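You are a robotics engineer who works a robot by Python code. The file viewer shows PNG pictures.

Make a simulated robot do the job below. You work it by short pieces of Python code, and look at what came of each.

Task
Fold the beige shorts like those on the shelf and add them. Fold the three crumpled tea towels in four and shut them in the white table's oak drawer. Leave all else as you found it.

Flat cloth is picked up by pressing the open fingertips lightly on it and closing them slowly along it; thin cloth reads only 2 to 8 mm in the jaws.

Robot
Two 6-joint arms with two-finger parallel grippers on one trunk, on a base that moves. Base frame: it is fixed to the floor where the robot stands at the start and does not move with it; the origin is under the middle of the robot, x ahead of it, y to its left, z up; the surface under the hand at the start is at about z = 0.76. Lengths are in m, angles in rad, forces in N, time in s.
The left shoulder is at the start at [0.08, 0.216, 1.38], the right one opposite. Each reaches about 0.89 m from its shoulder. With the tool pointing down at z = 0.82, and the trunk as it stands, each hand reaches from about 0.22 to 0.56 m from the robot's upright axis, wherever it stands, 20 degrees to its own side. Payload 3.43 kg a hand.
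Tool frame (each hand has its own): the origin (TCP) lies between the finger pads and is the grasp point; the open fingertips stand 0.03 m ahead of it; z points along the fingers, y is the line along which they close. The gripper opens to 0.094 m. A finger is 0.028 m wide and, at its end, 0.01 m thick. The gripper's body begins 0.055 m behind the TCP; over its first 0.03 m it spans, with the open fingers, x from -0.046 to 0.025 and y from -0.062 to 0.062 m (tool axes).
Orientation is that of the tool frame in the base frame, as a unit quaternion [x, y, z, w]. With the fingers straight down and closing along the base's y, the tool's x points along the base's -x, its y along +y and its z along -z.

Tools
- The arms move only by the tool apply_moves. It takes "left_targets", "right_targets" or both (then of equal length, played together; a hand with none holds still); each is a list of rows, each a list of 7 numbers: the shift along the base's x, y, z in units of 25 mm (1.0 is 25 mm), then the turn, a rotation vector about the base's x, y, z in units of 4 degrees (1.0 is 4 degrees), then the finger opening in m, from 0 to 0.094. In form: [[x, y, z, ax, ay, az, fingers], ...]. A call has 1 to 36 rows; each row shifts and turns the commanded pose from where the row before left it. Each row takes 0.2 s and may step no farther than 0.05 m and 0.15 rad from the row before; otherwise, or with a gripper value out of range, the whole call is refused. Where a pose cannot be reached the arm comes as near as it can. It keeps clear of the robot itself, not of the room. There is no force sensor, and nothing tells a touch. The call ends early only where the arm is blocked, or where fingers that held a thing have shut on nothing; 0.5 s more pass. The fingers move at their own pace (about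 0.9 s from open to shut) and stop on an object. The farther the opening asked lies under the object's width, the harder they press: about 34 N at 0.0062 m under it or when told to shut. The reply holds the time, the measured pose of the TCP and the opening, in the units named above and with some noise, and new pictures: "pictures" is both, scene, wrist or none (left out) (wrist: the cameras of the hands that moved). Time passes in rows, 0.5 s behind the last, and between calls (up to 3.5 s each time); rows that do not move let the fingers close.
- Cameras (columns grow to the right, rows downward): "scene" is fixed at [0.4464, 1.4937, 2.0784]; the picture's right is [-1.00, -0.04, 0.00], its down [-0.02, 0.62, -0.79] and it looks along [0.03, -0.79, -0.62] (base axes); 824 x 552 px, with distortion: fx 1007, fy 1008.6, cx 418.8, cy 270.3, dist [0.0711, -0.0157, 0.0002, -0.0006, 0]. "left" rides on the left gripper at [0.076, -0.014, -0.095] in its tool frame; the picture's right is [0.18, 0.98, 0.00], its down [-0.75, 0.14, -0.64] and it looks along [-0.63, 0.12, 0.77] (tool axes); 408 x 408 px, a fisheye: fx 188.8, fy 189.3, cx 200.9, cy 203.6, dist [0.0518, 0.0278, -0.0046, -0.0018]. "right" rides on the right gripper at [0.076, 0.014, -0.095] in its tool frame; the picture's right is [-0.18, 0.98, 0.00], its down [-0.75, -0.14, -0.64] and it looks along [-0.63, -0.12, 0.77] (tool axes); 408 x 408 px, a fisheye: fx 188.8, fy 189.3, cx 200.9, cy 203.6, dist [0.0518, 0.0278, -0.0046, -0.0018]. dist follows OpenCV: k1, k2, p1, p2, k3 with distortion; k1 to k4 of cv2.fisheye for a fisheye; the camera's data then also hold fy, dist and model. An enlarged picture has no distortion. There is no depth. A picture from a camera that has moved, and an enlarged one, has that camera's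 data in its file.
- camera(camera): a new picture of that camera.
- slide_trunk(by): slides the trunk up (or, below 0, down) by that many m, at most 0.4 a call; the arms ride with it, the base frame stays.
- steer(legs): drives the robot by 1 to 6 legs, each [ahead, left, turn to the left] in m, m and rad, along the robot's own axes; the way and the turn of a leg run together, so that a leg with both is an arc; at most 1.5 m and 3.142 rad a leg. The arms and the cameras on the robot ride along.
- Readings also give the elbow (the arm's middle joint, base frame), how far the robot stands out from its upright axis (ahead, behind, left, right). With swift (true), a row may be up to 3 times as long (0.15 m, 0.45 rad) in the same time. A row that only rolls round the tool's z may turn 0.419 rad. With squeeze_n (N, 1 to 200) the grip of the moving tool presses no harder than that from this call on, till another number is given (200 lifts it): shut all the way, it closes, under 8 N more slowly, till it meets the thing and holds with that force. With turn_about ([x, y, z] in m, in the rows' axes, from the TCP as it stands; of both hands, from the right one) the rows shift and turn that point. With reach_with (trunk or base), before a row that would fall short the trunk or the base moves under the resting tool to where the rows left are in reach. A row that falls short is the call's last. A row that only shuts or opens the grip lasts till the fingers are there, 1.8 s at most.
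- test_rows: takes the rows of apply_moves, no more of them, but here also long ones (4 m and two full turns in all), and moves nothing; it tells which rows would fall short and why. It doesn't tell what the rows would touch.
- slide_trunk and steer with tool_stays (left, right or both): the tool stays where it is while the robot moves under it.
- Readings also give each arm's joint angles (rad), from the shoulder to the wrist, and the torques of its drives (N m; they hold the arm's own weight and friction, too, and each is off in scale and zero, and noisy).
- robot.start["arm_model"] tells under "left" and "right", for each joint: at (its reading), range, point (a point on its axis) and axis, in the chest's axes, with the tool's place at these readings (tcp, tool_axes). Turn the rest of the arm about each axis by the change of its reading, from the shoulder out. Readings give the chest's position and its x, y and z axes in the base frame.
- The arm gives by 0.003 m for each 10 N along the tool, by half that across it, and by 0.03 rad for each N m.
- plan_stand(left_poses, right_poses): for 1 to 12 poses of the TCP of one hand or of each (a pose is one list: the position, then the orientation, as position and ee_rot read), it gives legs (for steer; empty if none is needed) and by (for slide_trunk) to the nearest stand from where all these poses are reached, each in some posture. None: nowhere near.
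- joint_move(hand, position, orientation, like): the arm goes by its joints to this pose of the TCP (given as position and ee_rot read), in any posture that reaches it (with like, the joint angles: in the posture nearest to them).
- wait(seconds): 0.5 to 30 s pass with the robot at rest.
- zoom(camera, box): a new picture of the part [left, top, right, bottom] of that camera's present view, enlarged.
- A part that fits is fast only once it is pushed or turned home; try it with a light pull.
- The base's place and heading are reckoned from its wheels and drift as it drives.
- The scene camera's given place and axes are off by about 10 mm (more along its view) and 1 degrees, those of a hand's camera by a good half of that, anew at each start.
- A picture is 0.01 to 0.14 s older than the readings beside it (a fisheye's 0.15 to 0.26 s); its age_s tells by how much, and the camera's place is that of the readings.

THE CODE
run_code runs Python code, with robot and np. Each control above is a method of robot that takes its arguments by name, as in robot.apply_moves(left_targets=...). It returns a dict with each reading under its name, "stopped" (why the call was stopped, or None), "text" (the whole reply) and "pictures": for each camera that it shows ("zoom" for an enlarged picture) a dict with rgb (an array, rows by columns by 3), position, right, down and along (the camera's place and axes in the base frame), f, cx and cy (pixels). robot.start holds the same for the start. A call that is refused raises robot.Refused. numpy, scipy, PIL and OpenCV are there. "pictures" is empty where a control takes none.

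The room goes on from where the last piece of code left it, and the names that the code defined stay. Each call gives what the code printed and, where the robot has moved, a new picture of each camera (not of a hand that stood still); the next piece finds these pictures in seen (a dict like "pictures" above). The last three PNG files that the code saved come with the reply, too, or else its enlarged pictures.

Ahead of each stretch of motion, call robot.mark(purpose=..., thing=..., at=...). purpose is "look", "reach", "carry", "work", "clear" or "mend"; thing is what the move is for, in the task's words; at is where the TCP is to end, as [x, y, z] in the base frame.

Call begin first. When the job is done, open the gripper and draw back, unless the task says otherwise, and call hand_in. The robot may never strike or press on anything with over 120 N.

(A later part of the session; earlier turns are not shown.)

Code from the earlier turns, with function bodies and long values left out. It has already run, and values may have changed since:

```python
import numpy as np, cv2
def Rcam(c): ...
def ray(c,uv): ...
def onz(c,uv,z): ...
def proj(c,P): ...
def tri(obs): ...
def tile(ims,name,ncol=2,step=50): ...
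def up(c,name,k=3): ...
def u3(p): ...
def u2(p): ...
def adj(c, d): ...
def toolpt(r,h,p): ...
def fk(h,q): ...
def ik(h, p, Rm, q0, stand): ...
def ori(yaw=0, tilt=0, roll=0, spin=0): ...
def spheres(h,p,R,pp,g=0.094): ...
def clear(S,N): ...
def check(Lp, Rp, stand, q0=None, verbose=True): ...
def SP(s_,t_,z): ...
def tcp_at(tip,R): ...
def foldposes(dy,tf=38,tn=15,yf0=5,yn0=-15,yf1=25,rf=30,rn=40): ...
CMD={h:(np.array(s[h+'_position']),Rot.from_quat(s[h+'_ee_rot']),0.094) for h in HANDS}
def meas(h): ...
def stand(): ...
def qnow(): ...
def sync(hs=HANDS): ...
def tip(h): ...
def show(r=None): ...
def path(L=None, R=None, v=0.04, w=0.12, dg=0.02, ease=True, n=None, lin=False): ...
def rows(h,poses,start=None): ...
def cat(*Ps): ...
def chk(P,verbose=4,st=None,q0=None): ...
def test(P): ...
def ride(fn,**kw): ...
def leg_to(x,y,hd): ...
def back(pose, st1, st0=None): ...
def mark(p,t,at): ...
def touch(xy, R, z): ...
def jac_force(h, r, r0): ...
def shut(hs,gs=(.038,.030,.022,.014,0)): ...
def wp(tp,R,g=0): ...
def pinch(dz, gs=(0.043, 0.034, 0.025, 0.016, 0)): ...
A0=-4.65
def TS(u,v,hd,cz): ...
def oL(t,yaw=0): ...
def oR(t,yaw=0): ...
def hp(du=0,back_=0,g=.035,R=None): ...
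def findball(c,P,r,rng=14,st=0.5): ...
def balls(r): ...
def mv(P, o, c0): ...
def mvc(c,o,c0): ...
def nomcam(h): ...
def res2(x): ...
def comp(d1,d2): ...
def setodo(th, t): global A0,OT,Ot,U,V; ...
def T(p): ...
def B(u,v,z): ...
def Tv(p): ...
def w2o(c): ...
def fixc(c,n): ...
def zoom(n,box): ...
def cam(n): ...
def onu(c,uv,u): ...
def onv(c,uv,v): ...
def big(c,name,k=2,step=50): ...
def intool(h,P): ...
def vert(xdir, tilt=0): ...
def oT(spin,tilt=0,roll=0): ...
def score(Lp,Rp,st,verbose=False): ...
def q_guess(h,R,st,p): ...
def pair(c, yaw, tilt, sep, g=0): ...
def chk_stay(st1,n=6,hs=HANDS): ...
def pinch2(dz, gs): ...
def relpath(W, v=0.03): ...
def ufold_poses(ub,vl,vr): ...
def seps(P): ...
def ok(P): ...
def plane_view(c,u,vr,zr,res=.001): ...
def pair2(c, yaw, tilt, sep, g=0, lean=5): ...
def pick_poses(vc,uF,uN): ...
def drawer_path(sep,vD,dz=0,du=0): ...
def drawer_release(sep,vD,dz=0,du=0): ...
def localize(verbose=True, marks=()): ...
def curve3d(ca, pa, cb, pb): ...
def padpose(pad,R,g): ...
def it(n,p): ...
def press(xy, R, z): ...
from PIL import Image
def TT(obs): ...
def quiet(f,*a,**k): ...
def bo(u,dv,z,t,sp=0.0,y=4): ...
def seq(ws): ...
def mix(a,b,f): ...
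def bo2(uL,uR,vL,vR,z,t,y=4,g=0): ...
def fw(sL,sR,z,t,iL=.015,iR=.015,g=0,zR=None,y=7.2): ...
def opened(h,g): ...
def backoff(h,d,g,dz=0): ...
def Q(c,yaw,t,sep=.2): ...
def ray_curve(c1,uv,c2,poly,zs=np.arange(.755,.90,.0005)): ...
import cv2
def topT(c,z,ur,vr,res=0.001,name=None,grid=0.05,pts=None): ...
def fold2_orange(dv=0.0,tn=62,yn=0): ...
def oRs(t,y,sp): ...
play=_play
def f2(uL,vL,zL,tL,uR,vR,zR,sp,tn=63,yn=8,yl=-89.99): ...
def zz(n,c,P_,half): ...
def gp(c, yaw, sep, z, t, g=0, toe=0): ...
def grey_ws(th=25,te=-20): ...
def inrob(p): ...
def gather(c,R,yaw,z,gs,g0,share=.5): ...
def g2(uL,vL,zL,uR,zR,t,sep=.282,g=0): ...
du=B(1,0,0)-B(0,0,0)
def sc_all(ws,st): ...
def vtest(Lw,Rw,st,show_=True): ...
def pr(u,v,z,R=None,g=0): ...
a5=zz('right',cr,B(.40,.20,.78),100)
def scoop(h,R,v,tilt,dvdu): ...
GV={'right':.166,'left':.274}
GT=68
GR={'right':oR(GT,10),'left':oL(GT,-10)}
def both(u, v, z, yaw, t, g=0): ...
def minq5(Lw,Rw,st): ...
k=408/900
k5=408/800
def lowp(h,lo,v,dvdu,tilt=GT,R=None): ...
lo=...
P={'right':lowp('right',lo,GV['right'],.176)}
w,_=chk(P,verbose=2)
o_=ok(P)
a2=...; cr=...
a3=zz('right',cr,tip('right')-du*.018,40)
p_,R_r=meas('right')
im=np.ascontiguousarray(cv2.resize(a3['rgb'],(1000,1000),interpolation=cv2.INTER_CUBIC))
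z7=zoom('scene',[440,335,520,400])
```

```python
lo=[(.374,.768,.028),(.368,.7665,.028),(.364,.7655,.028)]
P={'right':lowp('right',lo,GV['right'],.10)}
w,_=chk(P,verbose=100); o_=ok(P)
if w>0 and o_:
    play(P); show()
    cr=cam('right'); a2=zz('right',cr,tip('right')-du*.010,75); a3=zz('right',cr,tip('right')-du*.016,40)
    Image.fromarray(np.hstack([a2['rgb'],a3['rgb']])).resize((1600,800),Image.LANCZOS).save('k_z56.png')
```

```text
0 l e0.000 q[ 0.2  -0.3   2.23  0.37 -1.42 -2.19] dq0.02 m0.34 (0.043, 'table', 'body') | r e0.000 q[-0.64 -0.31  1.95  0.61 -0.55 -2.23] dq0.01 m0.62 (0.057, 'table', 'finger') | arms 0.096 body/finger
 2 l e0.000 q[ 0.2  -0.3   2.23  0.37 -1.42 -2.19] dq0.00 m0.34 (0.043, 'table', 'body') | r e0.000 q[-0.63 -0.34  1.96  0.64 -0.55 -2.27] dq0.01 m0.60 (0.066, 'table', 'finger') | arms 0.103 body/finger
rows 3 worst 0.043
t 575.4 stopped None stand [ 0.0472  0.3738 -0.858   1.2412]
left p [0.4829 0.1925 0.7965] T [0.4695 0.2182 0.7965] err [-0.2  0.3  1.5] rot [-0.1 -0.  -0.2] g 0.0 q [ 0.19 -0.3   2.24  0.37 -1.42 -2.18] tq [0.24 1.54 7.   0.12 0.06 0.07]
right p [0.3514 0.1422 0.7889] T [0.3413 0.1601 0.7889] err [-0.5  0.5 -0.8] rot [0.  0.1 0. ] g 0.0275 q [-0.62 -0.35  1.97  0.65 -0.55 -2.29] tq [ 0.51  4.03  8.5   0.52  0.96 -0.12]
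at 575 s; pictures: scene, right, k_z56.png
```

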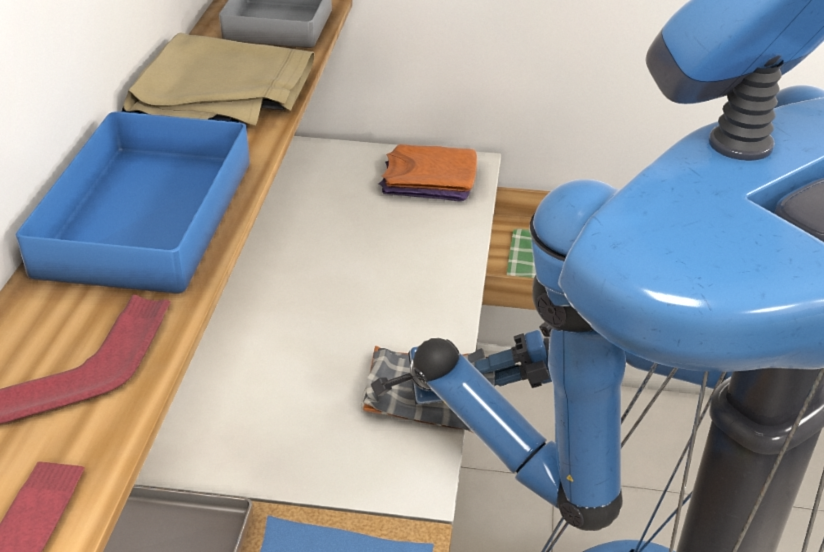

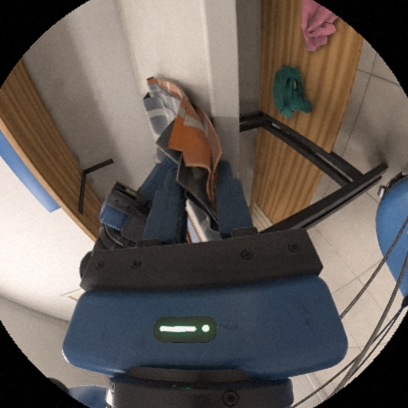

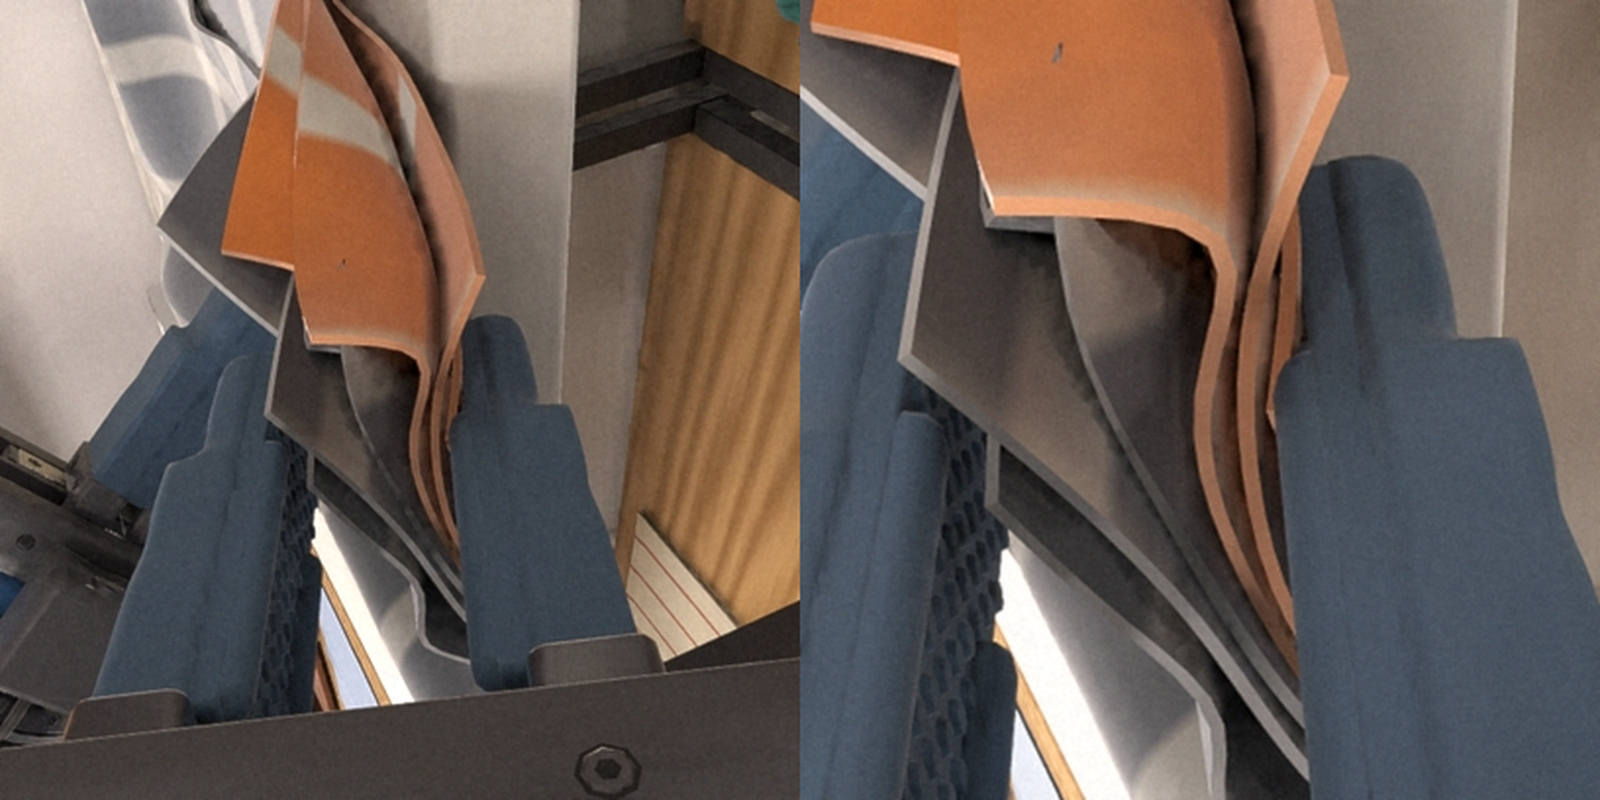

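```python
rowsR=[]
for (u,z,g,t) in [(.365,.765,.028,72),(.367,.7645,.028,77),(.371,.7638,.028,81),(.375,.7635,.028,82),(.378,.7635,.028,82)]:
    rowsR+=lowp('right',[(u,z,g)],GV['right'],.10,t,oR(t,10))
P={'right':rowsR}
w,_=chk(P,verbose=2); o_=ok(P)
if w>0 and o_:
    play(P); show()
    cr=cam('right'); a2=zz('right',cr,tip('right')-du*.010,75); a3=zz('right',cr,tip('right')-du*.018,40)
    Image.fromarray(np.hstack([a2['rgb'],a3['rgb']])).resize((1600,800),Image.LANCZOS).save('k_z57.png')
```

```text
0 l e0.000 q[ 0.2  -0.3   2.23  0.37 -1.42 -2.19] dq0.02 m0.34 (0.043, 'table', 'body') | r e0.000 q[-0.62 -0.35  1.92  0.81 -0.46 -2.44] dq0.16 m0.56 (0.064, 'table', 'finger') | arms 0.105 body/finger
 2 l e0.000 q[ 0.2  -0.3   2.23  0.37 -1.42 -2.19] dq0.00 m0.34 (0.043, 'table', 'body') | r e0.014 q[-0.61 -0.35  1.8   1.43 -0.36 -3.  ] dq0.31 m0.00 (0.058, 'table', 'finger') | arms 0.107 body/finger
 4 l e0.000 q[ 0.2  -0.3   2.23  0.37 -1.42 -2.19] dq0.00 m0.34 (0.043, 'table', 'body') | r e0.035 q[-0.62 -0.33  1.77  1.5  -0.35 -3.  ] dq0.01 m0.00 (0.051, 'table', 'finger') | arms 0.104 body/finger
rows 5 worst -0.11
right hand would fall short: row 4 (row 4: joint 6 at its end (1 is at the shoulder); short by 0.004 m and 0.035 rad; another posture of the arm reaches the last pose; with reach_with the robot looks for a place from which the rows are in reach)
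at 575 s; pictures: scene
```

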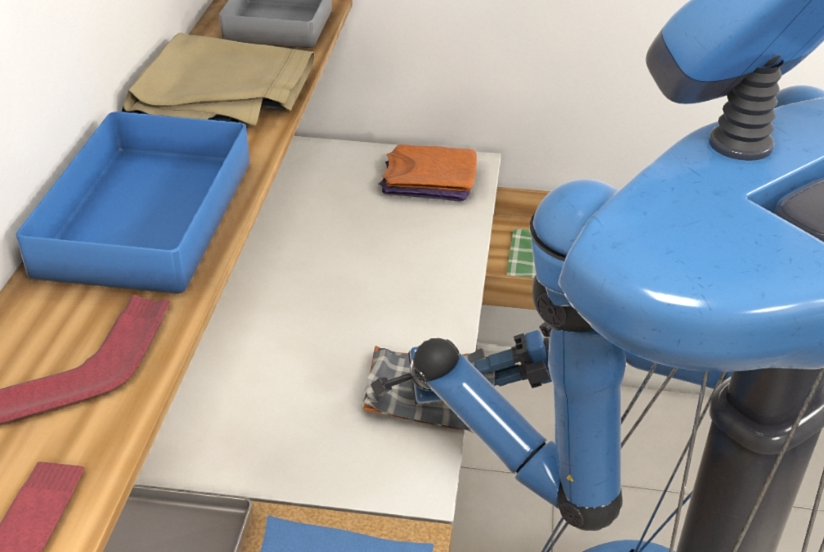

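```python
rowsR=[]
for (u,z,g,t) in [(.365,.7645,.028,71),(.368,.7635,.028,74),(.3715,.7625,.028,76),(.375,.762,.028,76),(.378,.762,.028,76)]:
    rowsR+=lowp('right',[(u,z,g)],GV['right'],.10,t,oR(t,10))
P={'right':rowsR}
w,_=chk(P,verbose=2); o_=ok(P)
if w>0 and o_:
    play(P); show()
    cr=cam('right'); a2=zz('right',cr,tip('right')-du*.010,75); a3=zz('right',cr,tip('right')-du*.018,40)
    Image.fromarray(np.hstack([a2['rgb'],a3['rgb']])).resize((1600,800),Image.LANCZOS).save('k_z57.png')
```

```text
0 l e0.000 q[ 0.2  -0.3   2.23  0.37 -1.42 -2.19] dq0.02 m0.34 (0.043, 'table', 'body') | r e0.000 q[-0.63 -0.35  1.93  0.77 -0.48 -2.39] dq0.11 m0.61 (0.064, 'table', 'finger') | arms 0.104 body/finger
 2 l e0.000 q[ 0.2  -0.3   2.23  0.37 -1.42 -2.19] dq0.00 m0.34 (0.043, 'table', 'body') | r e0.000 q[-0.62 -0.34  1.86  1.05 -0.39 -2.67] dq0.13 m0.33 (0.058, 'table', 'finger') | arms 0.104 body/finger
 4 l e0.000 q[ 0.2  -0.3   2.23  0.37 -1.42 -2.19] dq0.00 m0.34 (0.043, 'table', 'body') | r e0.000 q[-0.63 -0.32  1.84  1.03 -0.39 -2.66] dq0.01 m0.35 (0.051, 'table', 'finger') | arms 0.101 body/finger
rows 5 worst 0.043
t 576.7 stopped None stand [ 0.0472  0.3738 -0.858   1.2412]
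left p [0.483  0.1925 0.7964] T [0.4696 0.2182 0.7964] err [-0.1  0.3  1.4] rot [-0.1 -0.  -0.2] g 0.0 q [ 0.19 -0.3   2.24  0.37 -1.42 -2.18] tq [0.39 1.36 7.13 0.12 0.   0.1 ]
right p [0.3622 0.142  0.7822] T [0.3521 0.1605 0.7822] err [-0.6 -0.  -0.6] rot [-0.  -0.   0.2] g 0.0275 q [-0.61 -0.34  1.85  1.07 -0.4  -2.7 ] tq [-0.07  4.03  8.27  0.4   0.55 -0.03]
at 577 s; pictures: scene, right, k_z57.png
```

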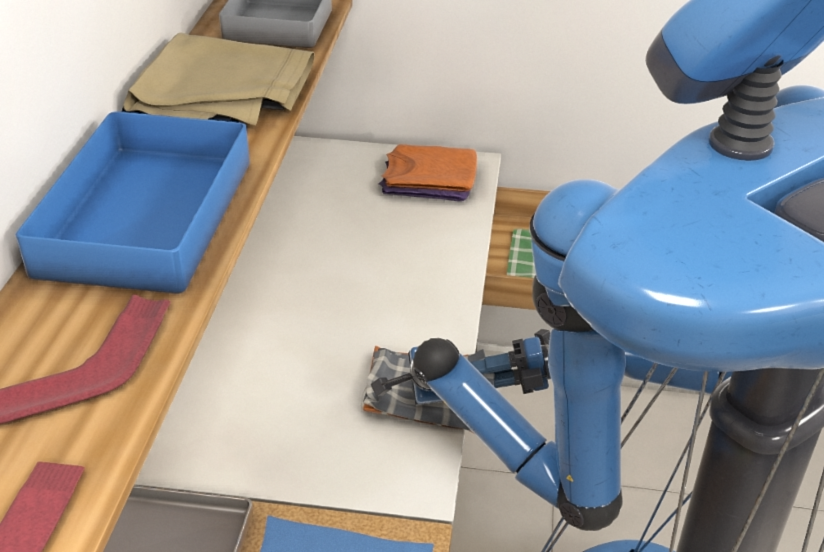

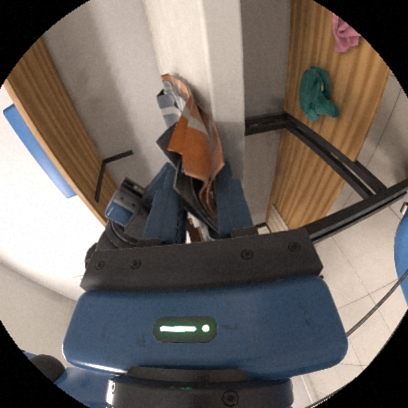

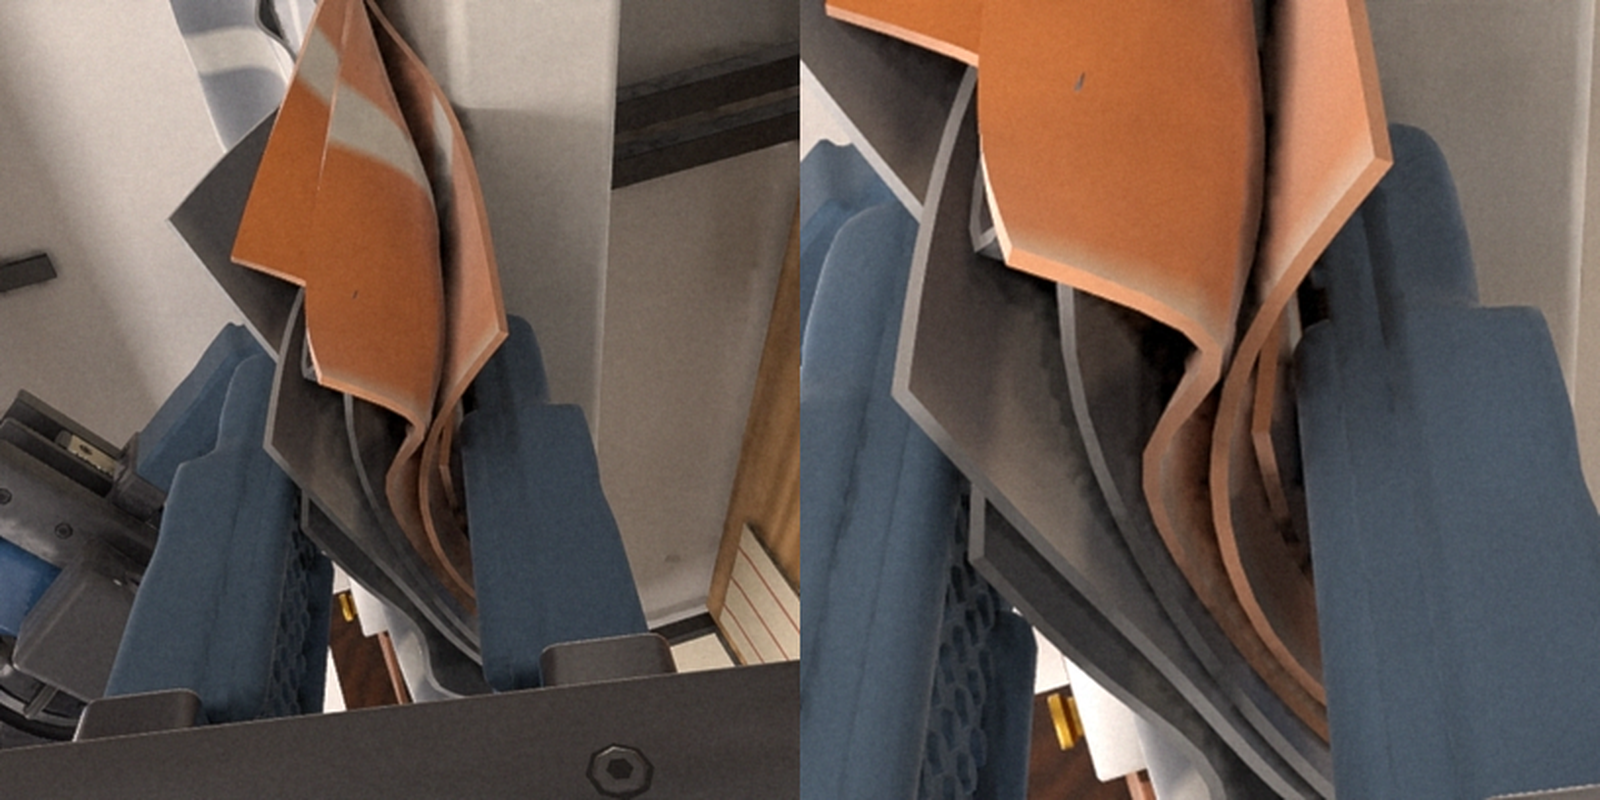

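```python
R76=oR(76,10)
play({'right':[wp(B(.379,.1655,.7735),R76,0)]}); show()
cr=cam('right'); a2=zz('right',cr,tip('right')-du*.010,75); a3=zz('right',cr,tip('right')-du*.018,40)
Image.fromarray(np.hstack([a2['rgb'],a3['rgb']])).resize((1600,800),Image.LANCZOS).save('k_z58.png')
```

```text
t 577.8 stopped None stand [ 0.0472  0.3738 -0.858   1.2412]
left p [0.4829 0.1925 0.7964] T [0.4695 0.2182 0.7964] err [-0.2  0.3  1.4] rot [-0.1 -0.  -0.2] g 0.0 q [ 0.19 -0.3   2.24  0.37 -1.42 -2.18] tq [0.24 1.32 7.05 0.13 0.03 0.09]
right p [0.3604 0.1421 0.7804] T [0.3503 0.1605 0.7804] err [-0.   0.1 -0.4] rot [ 0.  -0.1  0.3] g 0.0105 q [-0.61 -0.34  1.85  1.08 -0.4  -2.71] tq [ 0.11  4.12  8.27  0.55  0.53 -0.12]
at 579 s; pictures: scene, right, k_z58.png
```

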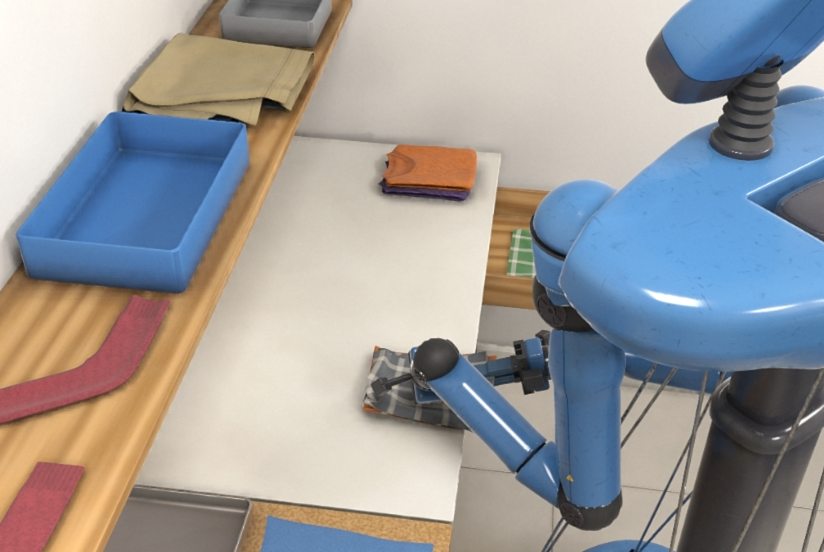

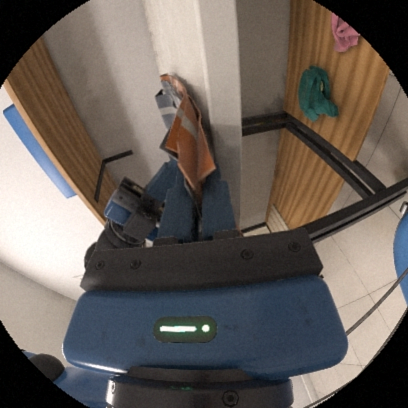

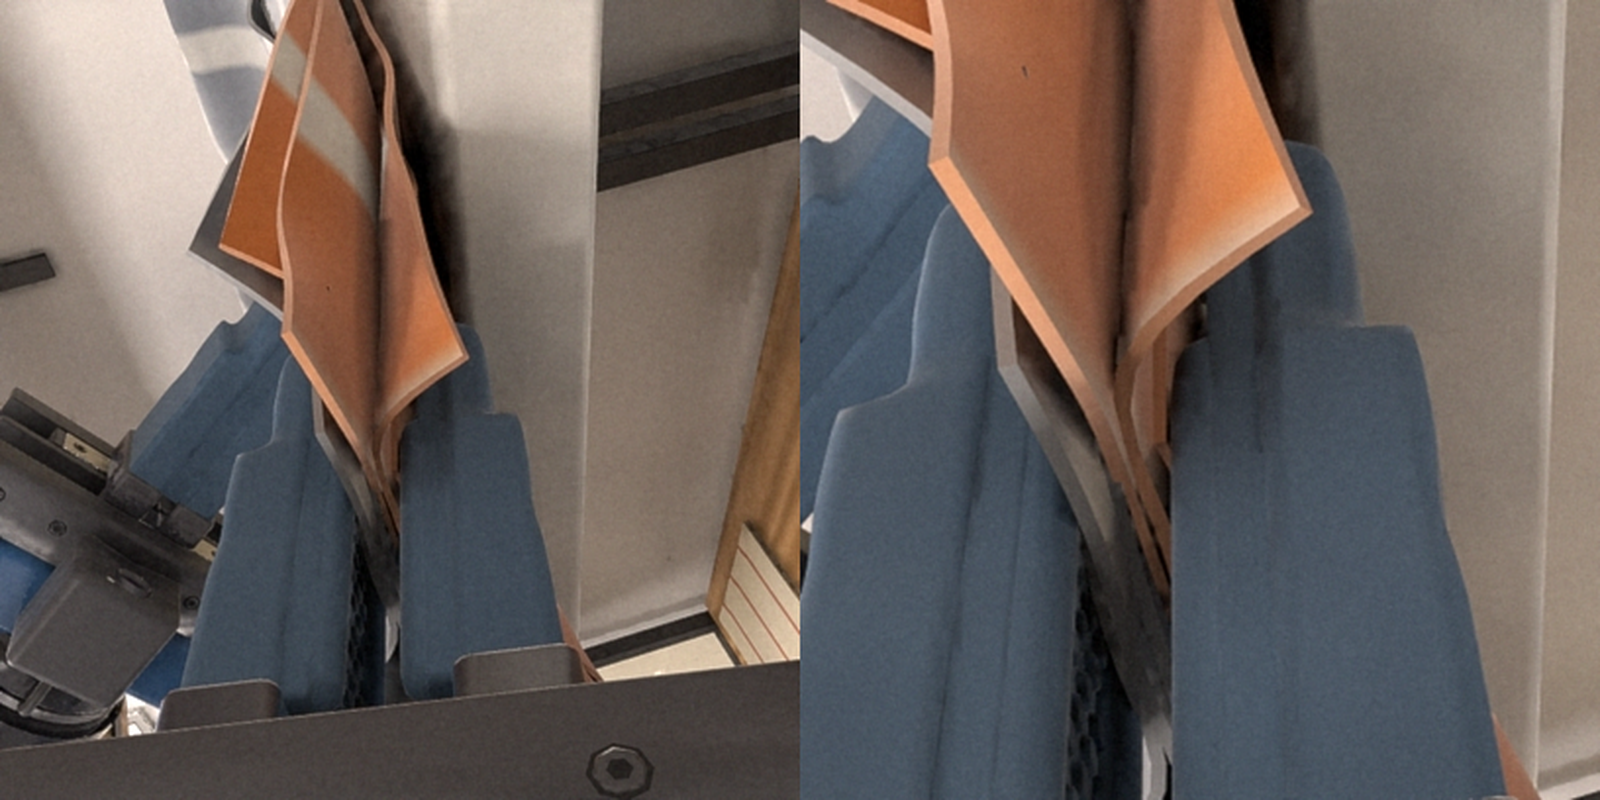

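```python
GT=76; GV={'right':.1655,'left':.274}; GR={'right':oR(76,10),'left':oL(76,-10)}; GC=np.array([.379,.22,.7735])
loL=[(.33,.706,.088),(.395,.706,.088),(.3745,.727,.068),(.376,.760,.036)]
Lsc=lowp('left',loL,GV['left'],-.176,80,oL(80,-10))
hold=both(*GC,0,GT)
lift=[both(.395,.22,.82,0,70),both(.42,.22,.90,0,58),both(.42,.22,.98,0,48)]
Lw=Lsc+[hold[0]]+[a[0] for a in lift]; Rw=[hold[1]]*5+[a[1] for a in lift]
res=[]
for u in (-.26,-.22,-.18,-.14):
  for v in (.22,.26,.30,.34):
    for hd in (-24,-16,-8):
      for cz in (1.15,1.19,1.24):
        st=TS(u,v,hd,cz); s_=quiet(score,Lw,Rw,st)
        if s_>0.015: res.append((round(float(np.hypot(u-.024,v-.373)+abs(hd+45)*.005+abs(cz-1.24)*.5),3),round(float(s_),3),round(float(minq5(Lw,Rw,st)),2),u,v,hd,cz))
res.sort(); print(*res[:25],sep='\n')
```

```text
(0.272, 0.023, 0.25, -0.14, 0.34, -24, 1.24)
(0.312, 0.034, 0.24, -0.14, 0.34, -16, 1.24)
(0.312, 0.034, 0.25, -0.18, 0.34, -24, 1.24)
(0.322, 0.028, 0.21, -0.18, 0.3, -24, 1.24)
(0.325, 0.027, 0.21, -0.14, 0.3, -16, 1.24)
(0.337, 0.017, 0.39, -0.14, 0.34, -16, 1.19)
(0.337, 0.019, 0.39, -0.18, 0.34, -24, 1.19)
(0.338, 0.02, 0.23, -0.18, 0.26, -24, 1.24)
(0.344, 0.017, 0.26, -0.14, 0.26, -16, 1.24)
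(0.347, 0.015, 0.37, -0.18, 0.3, -24, 1.19)
(0.351, 0.034, 0.23, -0.22, 0.34, -24, 1.24)
(0.352, 0.034, 0.24, -0.14, 0.34, -8, 1.24)
(0.352, 0.034, 0.25, -0.18, 0.34, -16, 1.24)
(0.36, 0.034, 0.19, -0.22, 0.3, -24, 1.24)
(0.362, 0.034, 0.22, -0.18, 0.3, -16, 1.24)
(0.365, 0.034, 0.2, -0.14, 0.3, -8, 1.24)
(0.374, 0.034, 0.2, -0.22, 0.26, -24, 1.24)
(0.376, 0.028, 0.38, -0.22, 0.34, -24, 1.19)
(0.377, 0.024, 0.37, -0.14, 0.34, -8, 1.19)
(0.377, 0.026, 0.39, -0.18, 0.34, -16, 1.19)
(0.378, 0.034, 0.25, -0.18, 0.26, -16, 1.24)
(0.384, 0.033, 0.27, -0.14, 0.26, -8, 1.24)
(0.385, 0.024, 0.35, -0.22, 0.3, -24, 1.19)
(0.387, 0.022, 0.37, -0.18, 0.3, -16, 1.19)
(0.39, 0.021, 0.35, -0.14, 0.3, -8, 1.19)
at 579 s; pictures: none, as the robot has not moved
```

```python
stI=TS(-.19,.30,-12,1.19)
print(vtest(Lw,Rw,stI)); score(Lw,Rw,stI,True)
st0=stand()
mL=wp(B(.47,.275,.90),oL(48,-50),.05)
for cz in (1.24,1.19):
  print('chest',cz)
  q=qnow()
  for f in np.linspace(0,1,6):
    st=tuple(np.array([*st0[:3],cz])*(1-f)+np.array([*stI[:3],cz])*f)
    Lp=back(mL,st0,st)
    w,q=check([Lp],[hold[1]],st,q,True)
  print(T(Lp[0]))
```

```text
every row is in reach
True
 0 l e0.000 q[-0.56 -0.3   1.85 -1.29 -0.61 -0.22] dq1.29 m0.72 (0.095, 'table', 'finger') | r e0.000 q[-0.38 -0.11  1.81  0.01 -0.37 -1.58] dq1.23 m0.75 (0.053, 'table', 'finger') | arms 0.067 body/body
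 1 l e0.000 q[-0.44 -0.14  1.71 -1.2  -0.5  -0.33] dq0.16 m0.85 (0.034, 'table', 'finger') | r e0.000 q[-0.38 -0.11  1.81  0.01 -0.37 -1.58] dq0.00 m0.75 (0.053, 'table', 'finger') | arms 0.050 body/body
 2 l e0.000 q[-0.48 -0.2   1.8  -1.17 -0.55 -0.36] dq0.09 m0.76 (0.054, 'table', 'finger') | r e0.000 q[-0.38 -0.11  1.81  0.01 -0.37 -1.58] dq0.00 m0.75 (0.053, 'table', 'finger') | arms 0.049 body/body
 3 l e0.000 q[-0.48 -0.2   1.86 -1.1  -0.57 -0.45] dq0.09 m0.70 (0.053, 'table', 'finger') | r e0.000 q[-0.38 -0.11  1.81  0.01 -0.37 -1.58] dq0.00 m0.75 (0.053, 'table', 'finger') | arms 0.047 body/body
 4 l e0.000 q[-0.48 -0.19  1.89 -0.94 -0.63 -0.6 ] dq0.16 m0.68 (0.053, 'table', 'finger') | r e0.000 q[-0.38 -0.11  1.81  0.01 -0.37 -1.58] dq0.00 m0.75 (0.053, 'table', 'finger') | arms 0.046 body/body
 5 l e0.000 q[-0.43 -0.12  2.04 -0.6  -0.83 -0.95] dq0.36 m0.53 (0.085, 'table', 'finger') | r e0.000 q[-0.37 -0.03  1.94  0.03 -0.69 -1.58] dq0.32 m0.62 (0.085, 'table', 'finger') | arms 0.046 body/body
 6 l e0.000 q[-0.35  0.13  2.18 -0.31 -1.34 -1.24] dq0.51 m0.38 (0.147, 'table', 'body') | r e0.000 q[-0.35  0.23  2.05  0.05 -1.26 -1.56] dq0.56 m0.52 (0.147, 'table', 'body') | arms 0.046 body/body
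 7 l e0.000 q[-0.31  0.42  2.23 -0.23 -1.82 -1.32] dq0.48 m0.19 (0.239, 'table', 'body') | r e0.000 q[-0.34  0.5   2.07  0.07 -1.72 -1.51] dq0.46 m0.29 (0.239, 'table', 'body') | arms 0.046 body/body
chest 1.24
 0 l e0.067 q[ 0.36 -0.53  2.57  0.33 -1.39 -1.93] dq0.33 m0.00 (0.15, 'table', 'body') | r e0.000 q[-0.63 -0.33  1.84  1.05 -0.39 -2.67] dq0.04 m0.33 (0.053, 'table', 'finger') | arms 0.181 finger/finger
 0 l e0.067 q[ 0.36 -0.53  2.57  0.33 -1.39 -1.93] dq0.00 m0.00 (0.152, 'table', 'body') | r e0.000 q[-0.62 -0.29  1.81  0.85 -0.3  -2.46] dq0.21 m0.55 (0.053, 'table', 'finger') | arms 0.195 finger/body
 0 l e0.067 q[ 0.36 -0.53  2.57  0.33 -1.39 -1.93] dq0.00 m0.00 (0.156, 'table', 'finger') | r e0.000 q[-0.59 -0.25  1.78  0.61 -0.25 -2.2 ] dq0.25 m0.79 (0.053, 'table', 'finger') | arms 0.211 finger/body
 0 l e0.067 q[ 0.36 -0.53  2.57  0.33 -1.39 -1.93] dq0.00 m0.00 (0.171, 'table', 'finger') | r e0.000 q[-0.54 -0.2   1.74  0.37 -0.23 -1.95] dq0.25 m0.83 (0.053, 'table', 'finger') | arms 0.226 finger/body
 0 l e0.067 q[ 0.36 -0.53  2.57  0.33 -1.39 -1.93] dq0.00 m0.00 (0.203, 'table', 'finger') | r e0.000 q[-0.47 -0.15  1.69  0.16 -0.22 -1.74] dq0.21 m0.87 (0.053, 'table', 'finger') | arms 0.253 finger/body
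 0 l e0.067 q[ 0.36 -0.53  2.57  0.33 -1.39 -1.93] dq0.00 m0.00 (0.249, 'table', 'finger') | r e0.000 q[-0.38 -0.1   1.65  0.02 -0.22 -1.59] dq0.15 m0.92 (0.053, 'table', 'finger') | arms 0.290 finger/body
[0.2142 0.4725 0.9189]
chest 1.19
 0 l e0.067 q[ 0.36 -0.53  2.57  0.33 -1.39 -1.93] dq0.33 m0.00 (0.1, 'table', 'body') | r e0.000 q[-0.63 -0.34  2.01  0.78 -0.48 -2.38] dq0.33 m0.56 (0.053, 'table', 'finger') | arms 0.159 finger/finger
 0 l e0.067 q[ 0.36 -0.53  2.57  0.33 -1.39 -1.93] dq0.00 m0.00 (0.102, 'table', 'body') | r e0.000 q[-0.62 -0.3   1.98  0.58 -0.42 -2.17] dq0.21 m0.59 (0.053, 'table', 'finger') | arms 0.175 finger/finger
 0 l e0.067 q[ 0.36 -0.53  2.57  0.33 -1.39 -1.93] dq0.00 m0.00 (0.106, 'table', 'finger') | r e0.000 q[-0.59 -0.26  1.94  0.39 -0.39 -1.97] dq0.20 m0.62 (0.053, 'table', 'finger') | arms 0.196 finger/body
 0 l e0.067 q[ 0.36 -0.53  2.57  0.33 -1.39 -1.93] dq0.00 m0.00 (0.129, 'table', 'finger') | r e0.000 q[-0.54 -0.21  1.9   0.22 -0.38 -1.8 ] dq0.17 m0.66 (0.053, 'table', 'finger') | arms 0.213 finger/body
 0 l e0.067 q[ 0.36 -0.53  2.57  0.33 -1.39 -1.93] dq0.00 m0.00 (0.17, 'table', 'finger') | r e0.000 q[-0.47 -0.16  1.86  0.1  -0.37 -1.67] dq0.13 m0.71 (0.053, 'table', 'finger') | arms 0.238 finger/body
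 0 l e0.067 q[ 0.36 -0.53  2.57  0.33 -1.39 -1.93] dq0.00 m0.00 (0.215, 'table', 'finger') | r e0.000 q[-0.38 -0.11  1.81  0.01 -0.37 -1.58] dq0.09 m0.75 (0.053, 'table', 'finger') | arms 0.272 finger/body
[0.2142 0.4725 0.8689]
at 582 s; pictures: scene
```

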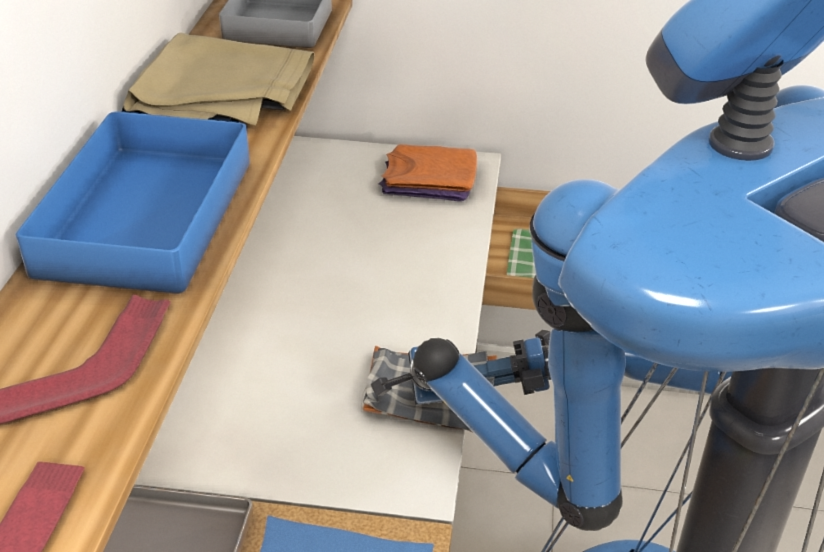

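```python
mL=wp(B(.525,.175,.905),oL(52,-55),.04)
q=qnow(); worst=9
for f in np.linspace(0,1,5):
    st=tuple(np.array([*st0[:3],1.19])*(1-f)+np.array([*stI[:3],1.19])*f)
    Lp=back(mL,st0,st); w,q=check([Lp],[hold[1]],st,q,True); worst=min(worst,w)
print(T(Lp[0]),worst)
P=path([pr(.474,.210,.785),pr(.49,.205,.84,oL(42,-66),.01),mL],None,v=[.015,.03,.035])
w,_=chk(P,verbose=3); o_=ok(P)
if w>0 and worst>0 and o_:
    mark('reach','orange and grey tea towels',B(.35,.28,.76))
    play(P)
    r=ride(robot.slide_trunk,by=float(1.19-stand()[3]),tool_stays='right'); CMD['right']=(CMD['right'][0],CMD['right'][1],0); show()
    z7=zoom('scene',[345,325,505,440]); Image.fromarray(z7['rgb']).save('k_z59.png')
```

```text
0 l e0.000 q[ 0.15 -0.21  2.46  0.25 -1.37 -1.82] dq0.37 m0.11 (0.098, 'table', 'body') | r e0.000 q[-0.63 -0.34  2.01  0.78 -0.48 -2.38] dq0.33 m0.56 (0.053, 'table', 'finger') | arms 0.146 body/finger
 0 l e0.000 q[ 0.15 -0.21  2.46  0.25 -1.37 -1.82] dq0.00 m0.11 (0.098, 'table', 'body') | r e0.000 q[-0.62 -0.29  1.97  0.53 -0.41 -2.12] dq0.26 m0.59 (0.053, 'table', 'finger') | arms 0.144 finger/finger
 0 l e0.000 q[ 0.15 -0.21  2.46  0.25 -1.37 -1.82] dq0.00 m0.11 (0.099, 'table', 'body') | r e0.000 q[-0.56 -0.23  1.92  0.3  -0.38 -1.88] dq0.24 m0.64 (0.053, 'table', 'finger') | arms 0.160 finger/finger
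 0 l e0.000 q[ 0.15 -0.21  2.46  0.25 -1.37 -1.82] dq0.00 m0.11 (0.111, 'table', 'finger') | r e0.000 q[-0.48 -0.17  1.87  0.12 -0.37 -1.7 ] dq0.18 m0.70 (0.053, 'table', 'finger') | arms 0.194 body/body
 0 l e0.000 q[ 0.15 -0.21  2.46  0.25 -1.37 -1.82] dq0.00 m0.11 (0.14, 'table', 'finger') | r e0.000 q[-0.38 -0.11  1.81  0.01 -0.37 -1.58] dq0.11 m0.75 (0.053, 'table', 'finger') | arms 0.227 finger/body
[0.3148 0.4221 0.8723] 0.016235034084155674
 0 l e0.000 q[ 0.21 -0.3   2.24  0.38 -1.44 -2.19] dq0.02 m0.33 (0.047, 'table', 'body') | r e0.000 q[-0.63 -0.33  1.84  1.05 -0.39 -2.68] dq0.03 m0.32 (0.053, 'table', 'finger') | arms 0.108 finger/finger
 3 l e0.000 q[ 0.23 -0.26  2.39  0.38 -1.5  -2.06] dq0.07 m0.17 (0.107, 'table', 'body') | r e0.000 q[-0.63 -0.33  1.84  1.05 -0.39 -2.68] dq0.00 m0.32 (0.053, 'table', 'finger') | arms 0.139 finger/finger
 6 l e0.000 q[ 0.15 -0.21  2.46  0.25 -1.37 -1.82] dq0.05 m0.11 (0.149, 'table', 'body') | r e0.000 q[-0.63 -0.33  1.84  1.05 -0.39 -2.68] dq0.00 m0.32 (0.053, 'table', 'finger') | arms 0.173 finger/finger
rows 7 worst 0.016
t 587.2 stopped None stand [ 0.0472  0.3738 -0.858   1.1885]
left p [0.5228 0.1662 0.8728] T [0.511  0.1943 0.8728] err [0. 0. 0.] rot [0. 0. 0.] g 0.0403 q [ 0.13 -0.22  2.47  0.24 -1.37 -1.81] tq [0.69 3.83 8.71 0.07 0.98 0.12]
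right p [0.3601 0.1418 0.7807] T [0.35   0.1602 0.7807] err [0. 0. 0.] rot [0. 0. 0.] g 0.0105 q [-0.61 -0.36  2.03  0.8  -0.5  -2.4 ] tq [ 0.35  3.61  8.67  0.42  0.79 -0.15]
at 588 s; pictures: scene, left, k_z59.png
```

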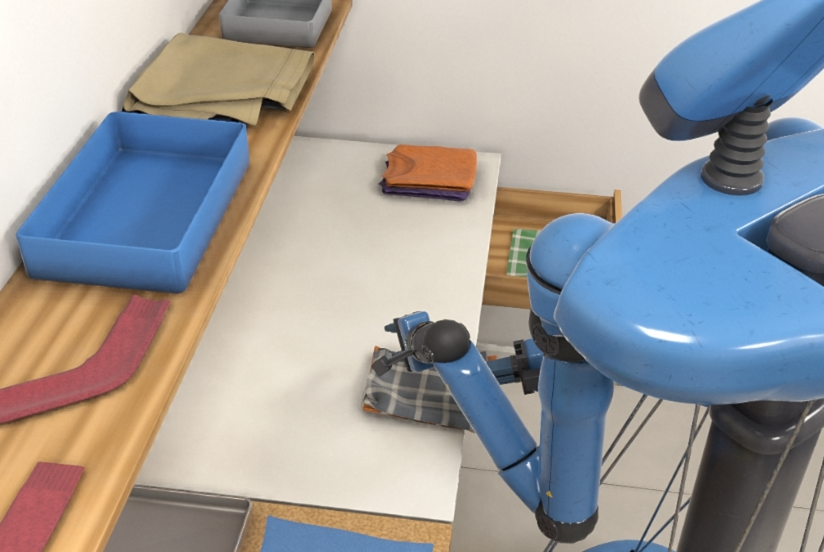

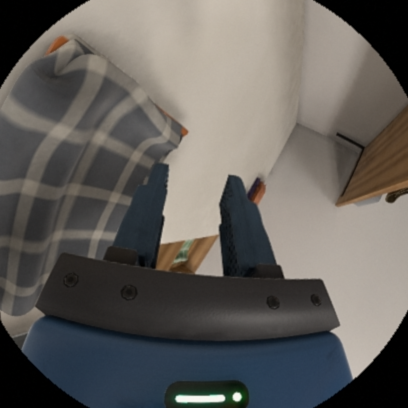

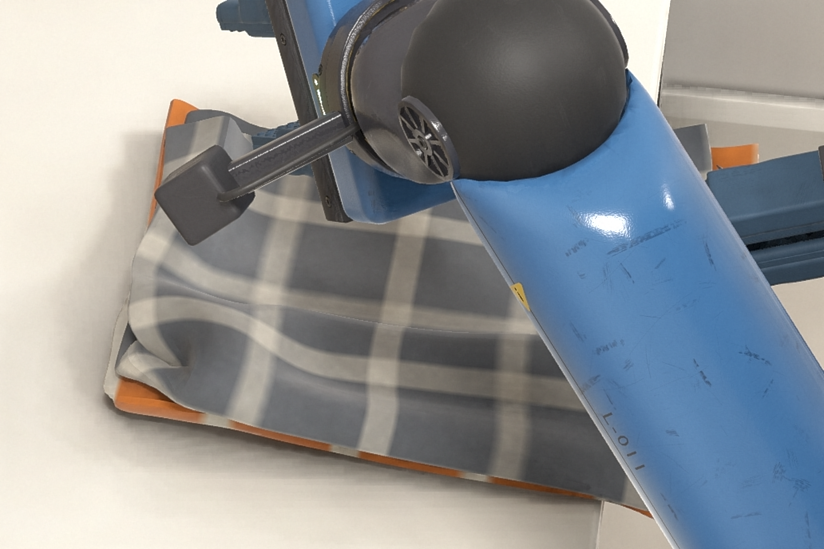

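```python
r=ride(robot.steer,legs=[leg_to(*stI[:3])],tool_stays='right'); localize(); sync(); show(); print(CMD['right'][2],CMD['left'][2])
print(T(np.array([*stand()[:2],0])),np.degrees(stand()[2])-A0, T(tip('right')))
z7=zoom('scene',[345,325,525,450]); Image.fromarray(z7['rgb']).resize((1236,858),Image.LANCZOS).save('k_z60.png')
cl=cam('left'); a3=zz('left',cl,B(.37,.26,.76),70); Image.fromarray(a3['rgb']).resize((816,816),Image.LANCZOS).save('k_z61.png')
```

```text
localize 2 [ 0.0031 -0.0006 -0.0117] [ 0.3 -0.3 -0.3  0.5] total -2.07
t 597.6 stopped None stand [-0.1654  0.3143 -0.228   1.1888]
left p [0.3398 0.4212 0.8725] T [0.3176 0.4316 0.8725] err [0. 0. 0.] rot [0. 0. 0.] g 0.0403 q [ 0.13 -0.22  2.47  0.24 -1.37 -1.81] tq [0.55 3.57 8.19 0.1  1.05 0.05]
right p [0.3671 0.1608 0.7807] T [0.3575 0.1729 0.7807] err [0. 0. 0.] rot [0. 0. 0.] g 0.0105 q [-0.37 -0.13  1.84  0.02 -0.38 -1.59] tq [ 0.17  8.42  7.66  0.18  1.18 -0.16]
0 0.04
[-0.1818  0.3004  0.    ] -10.282117687051521 [0.3861 0.1787 0.7734]
at 600 s; pictures: scene, right, left, k_z60.png, k_z61.png
```

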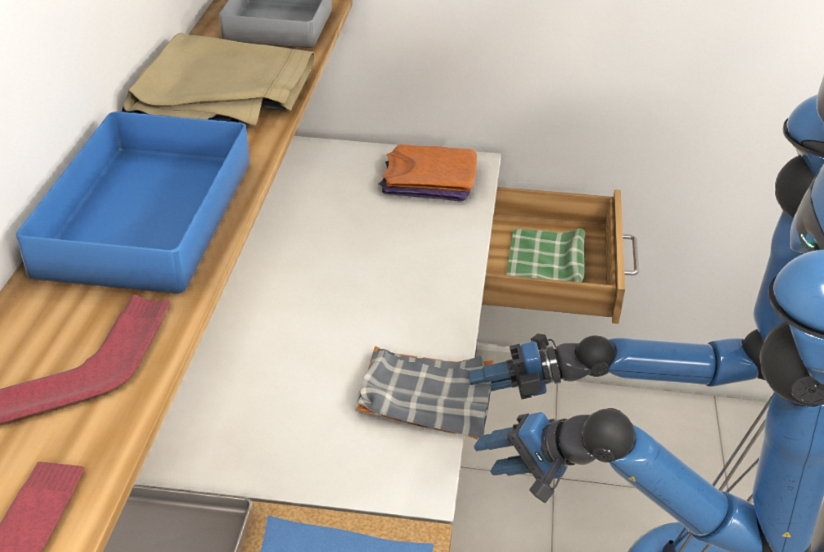

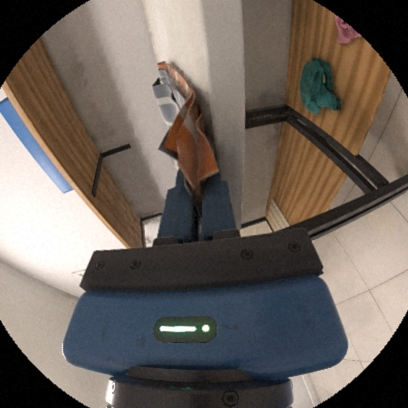

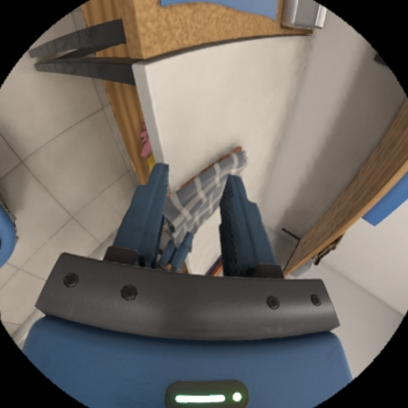

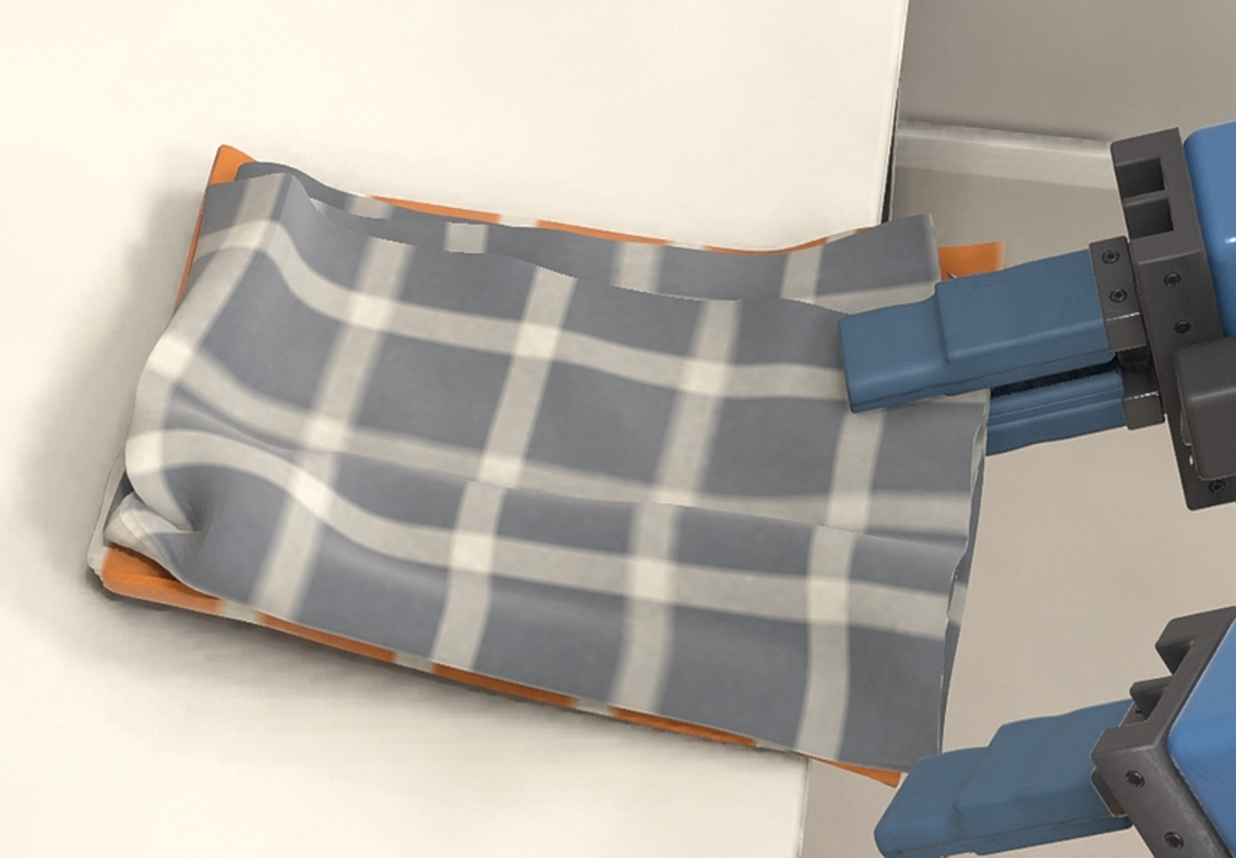

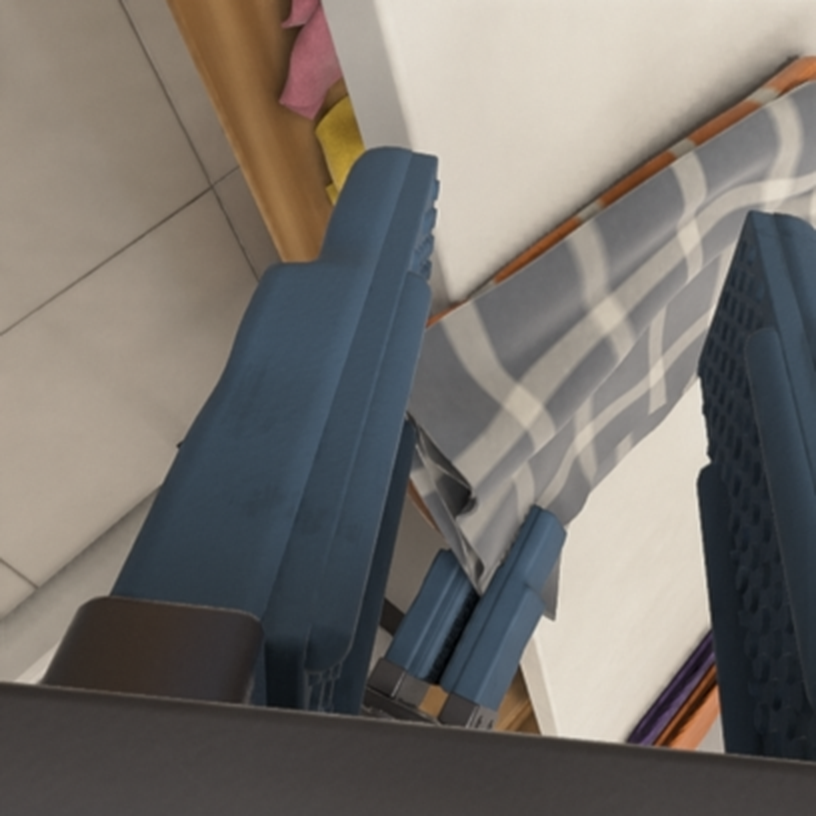

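```python
cr=cam('right')
a=topT(cl,.7605,(.33,.60),(.25,.55),res=.0005); b=topT(z7,.78,(.33,.60),(.07,.37),res=.0005)
Image.fromarray(np.hstack([a,b])).save('k_t19.png')
a2=zz('right',cr,B(.382,.12,.75),70); Image.fromarray(a2['rgb']).resize((816,816),Image.LANCZOS).save('k_z62.png')
im=np.ascontiguousarray(cv2.resize(a2['rgb'],(816,816),interpolation=cv2.INTER_CUBIC))
for v_ in np.arange(0.04,.2,.02):
    for z_ in (.735,.7605):
        px=np.ravel(proj(a2,B(.382,v_,z_)))*2; cv2.circle(im,(int(px[0]),int(px[1])),3,(0,255,0),-1)
Image.fromarray(im).save('k_z62.png')
```

```text
at 603 s; pictures: k_t19.png, k_z62.png
```

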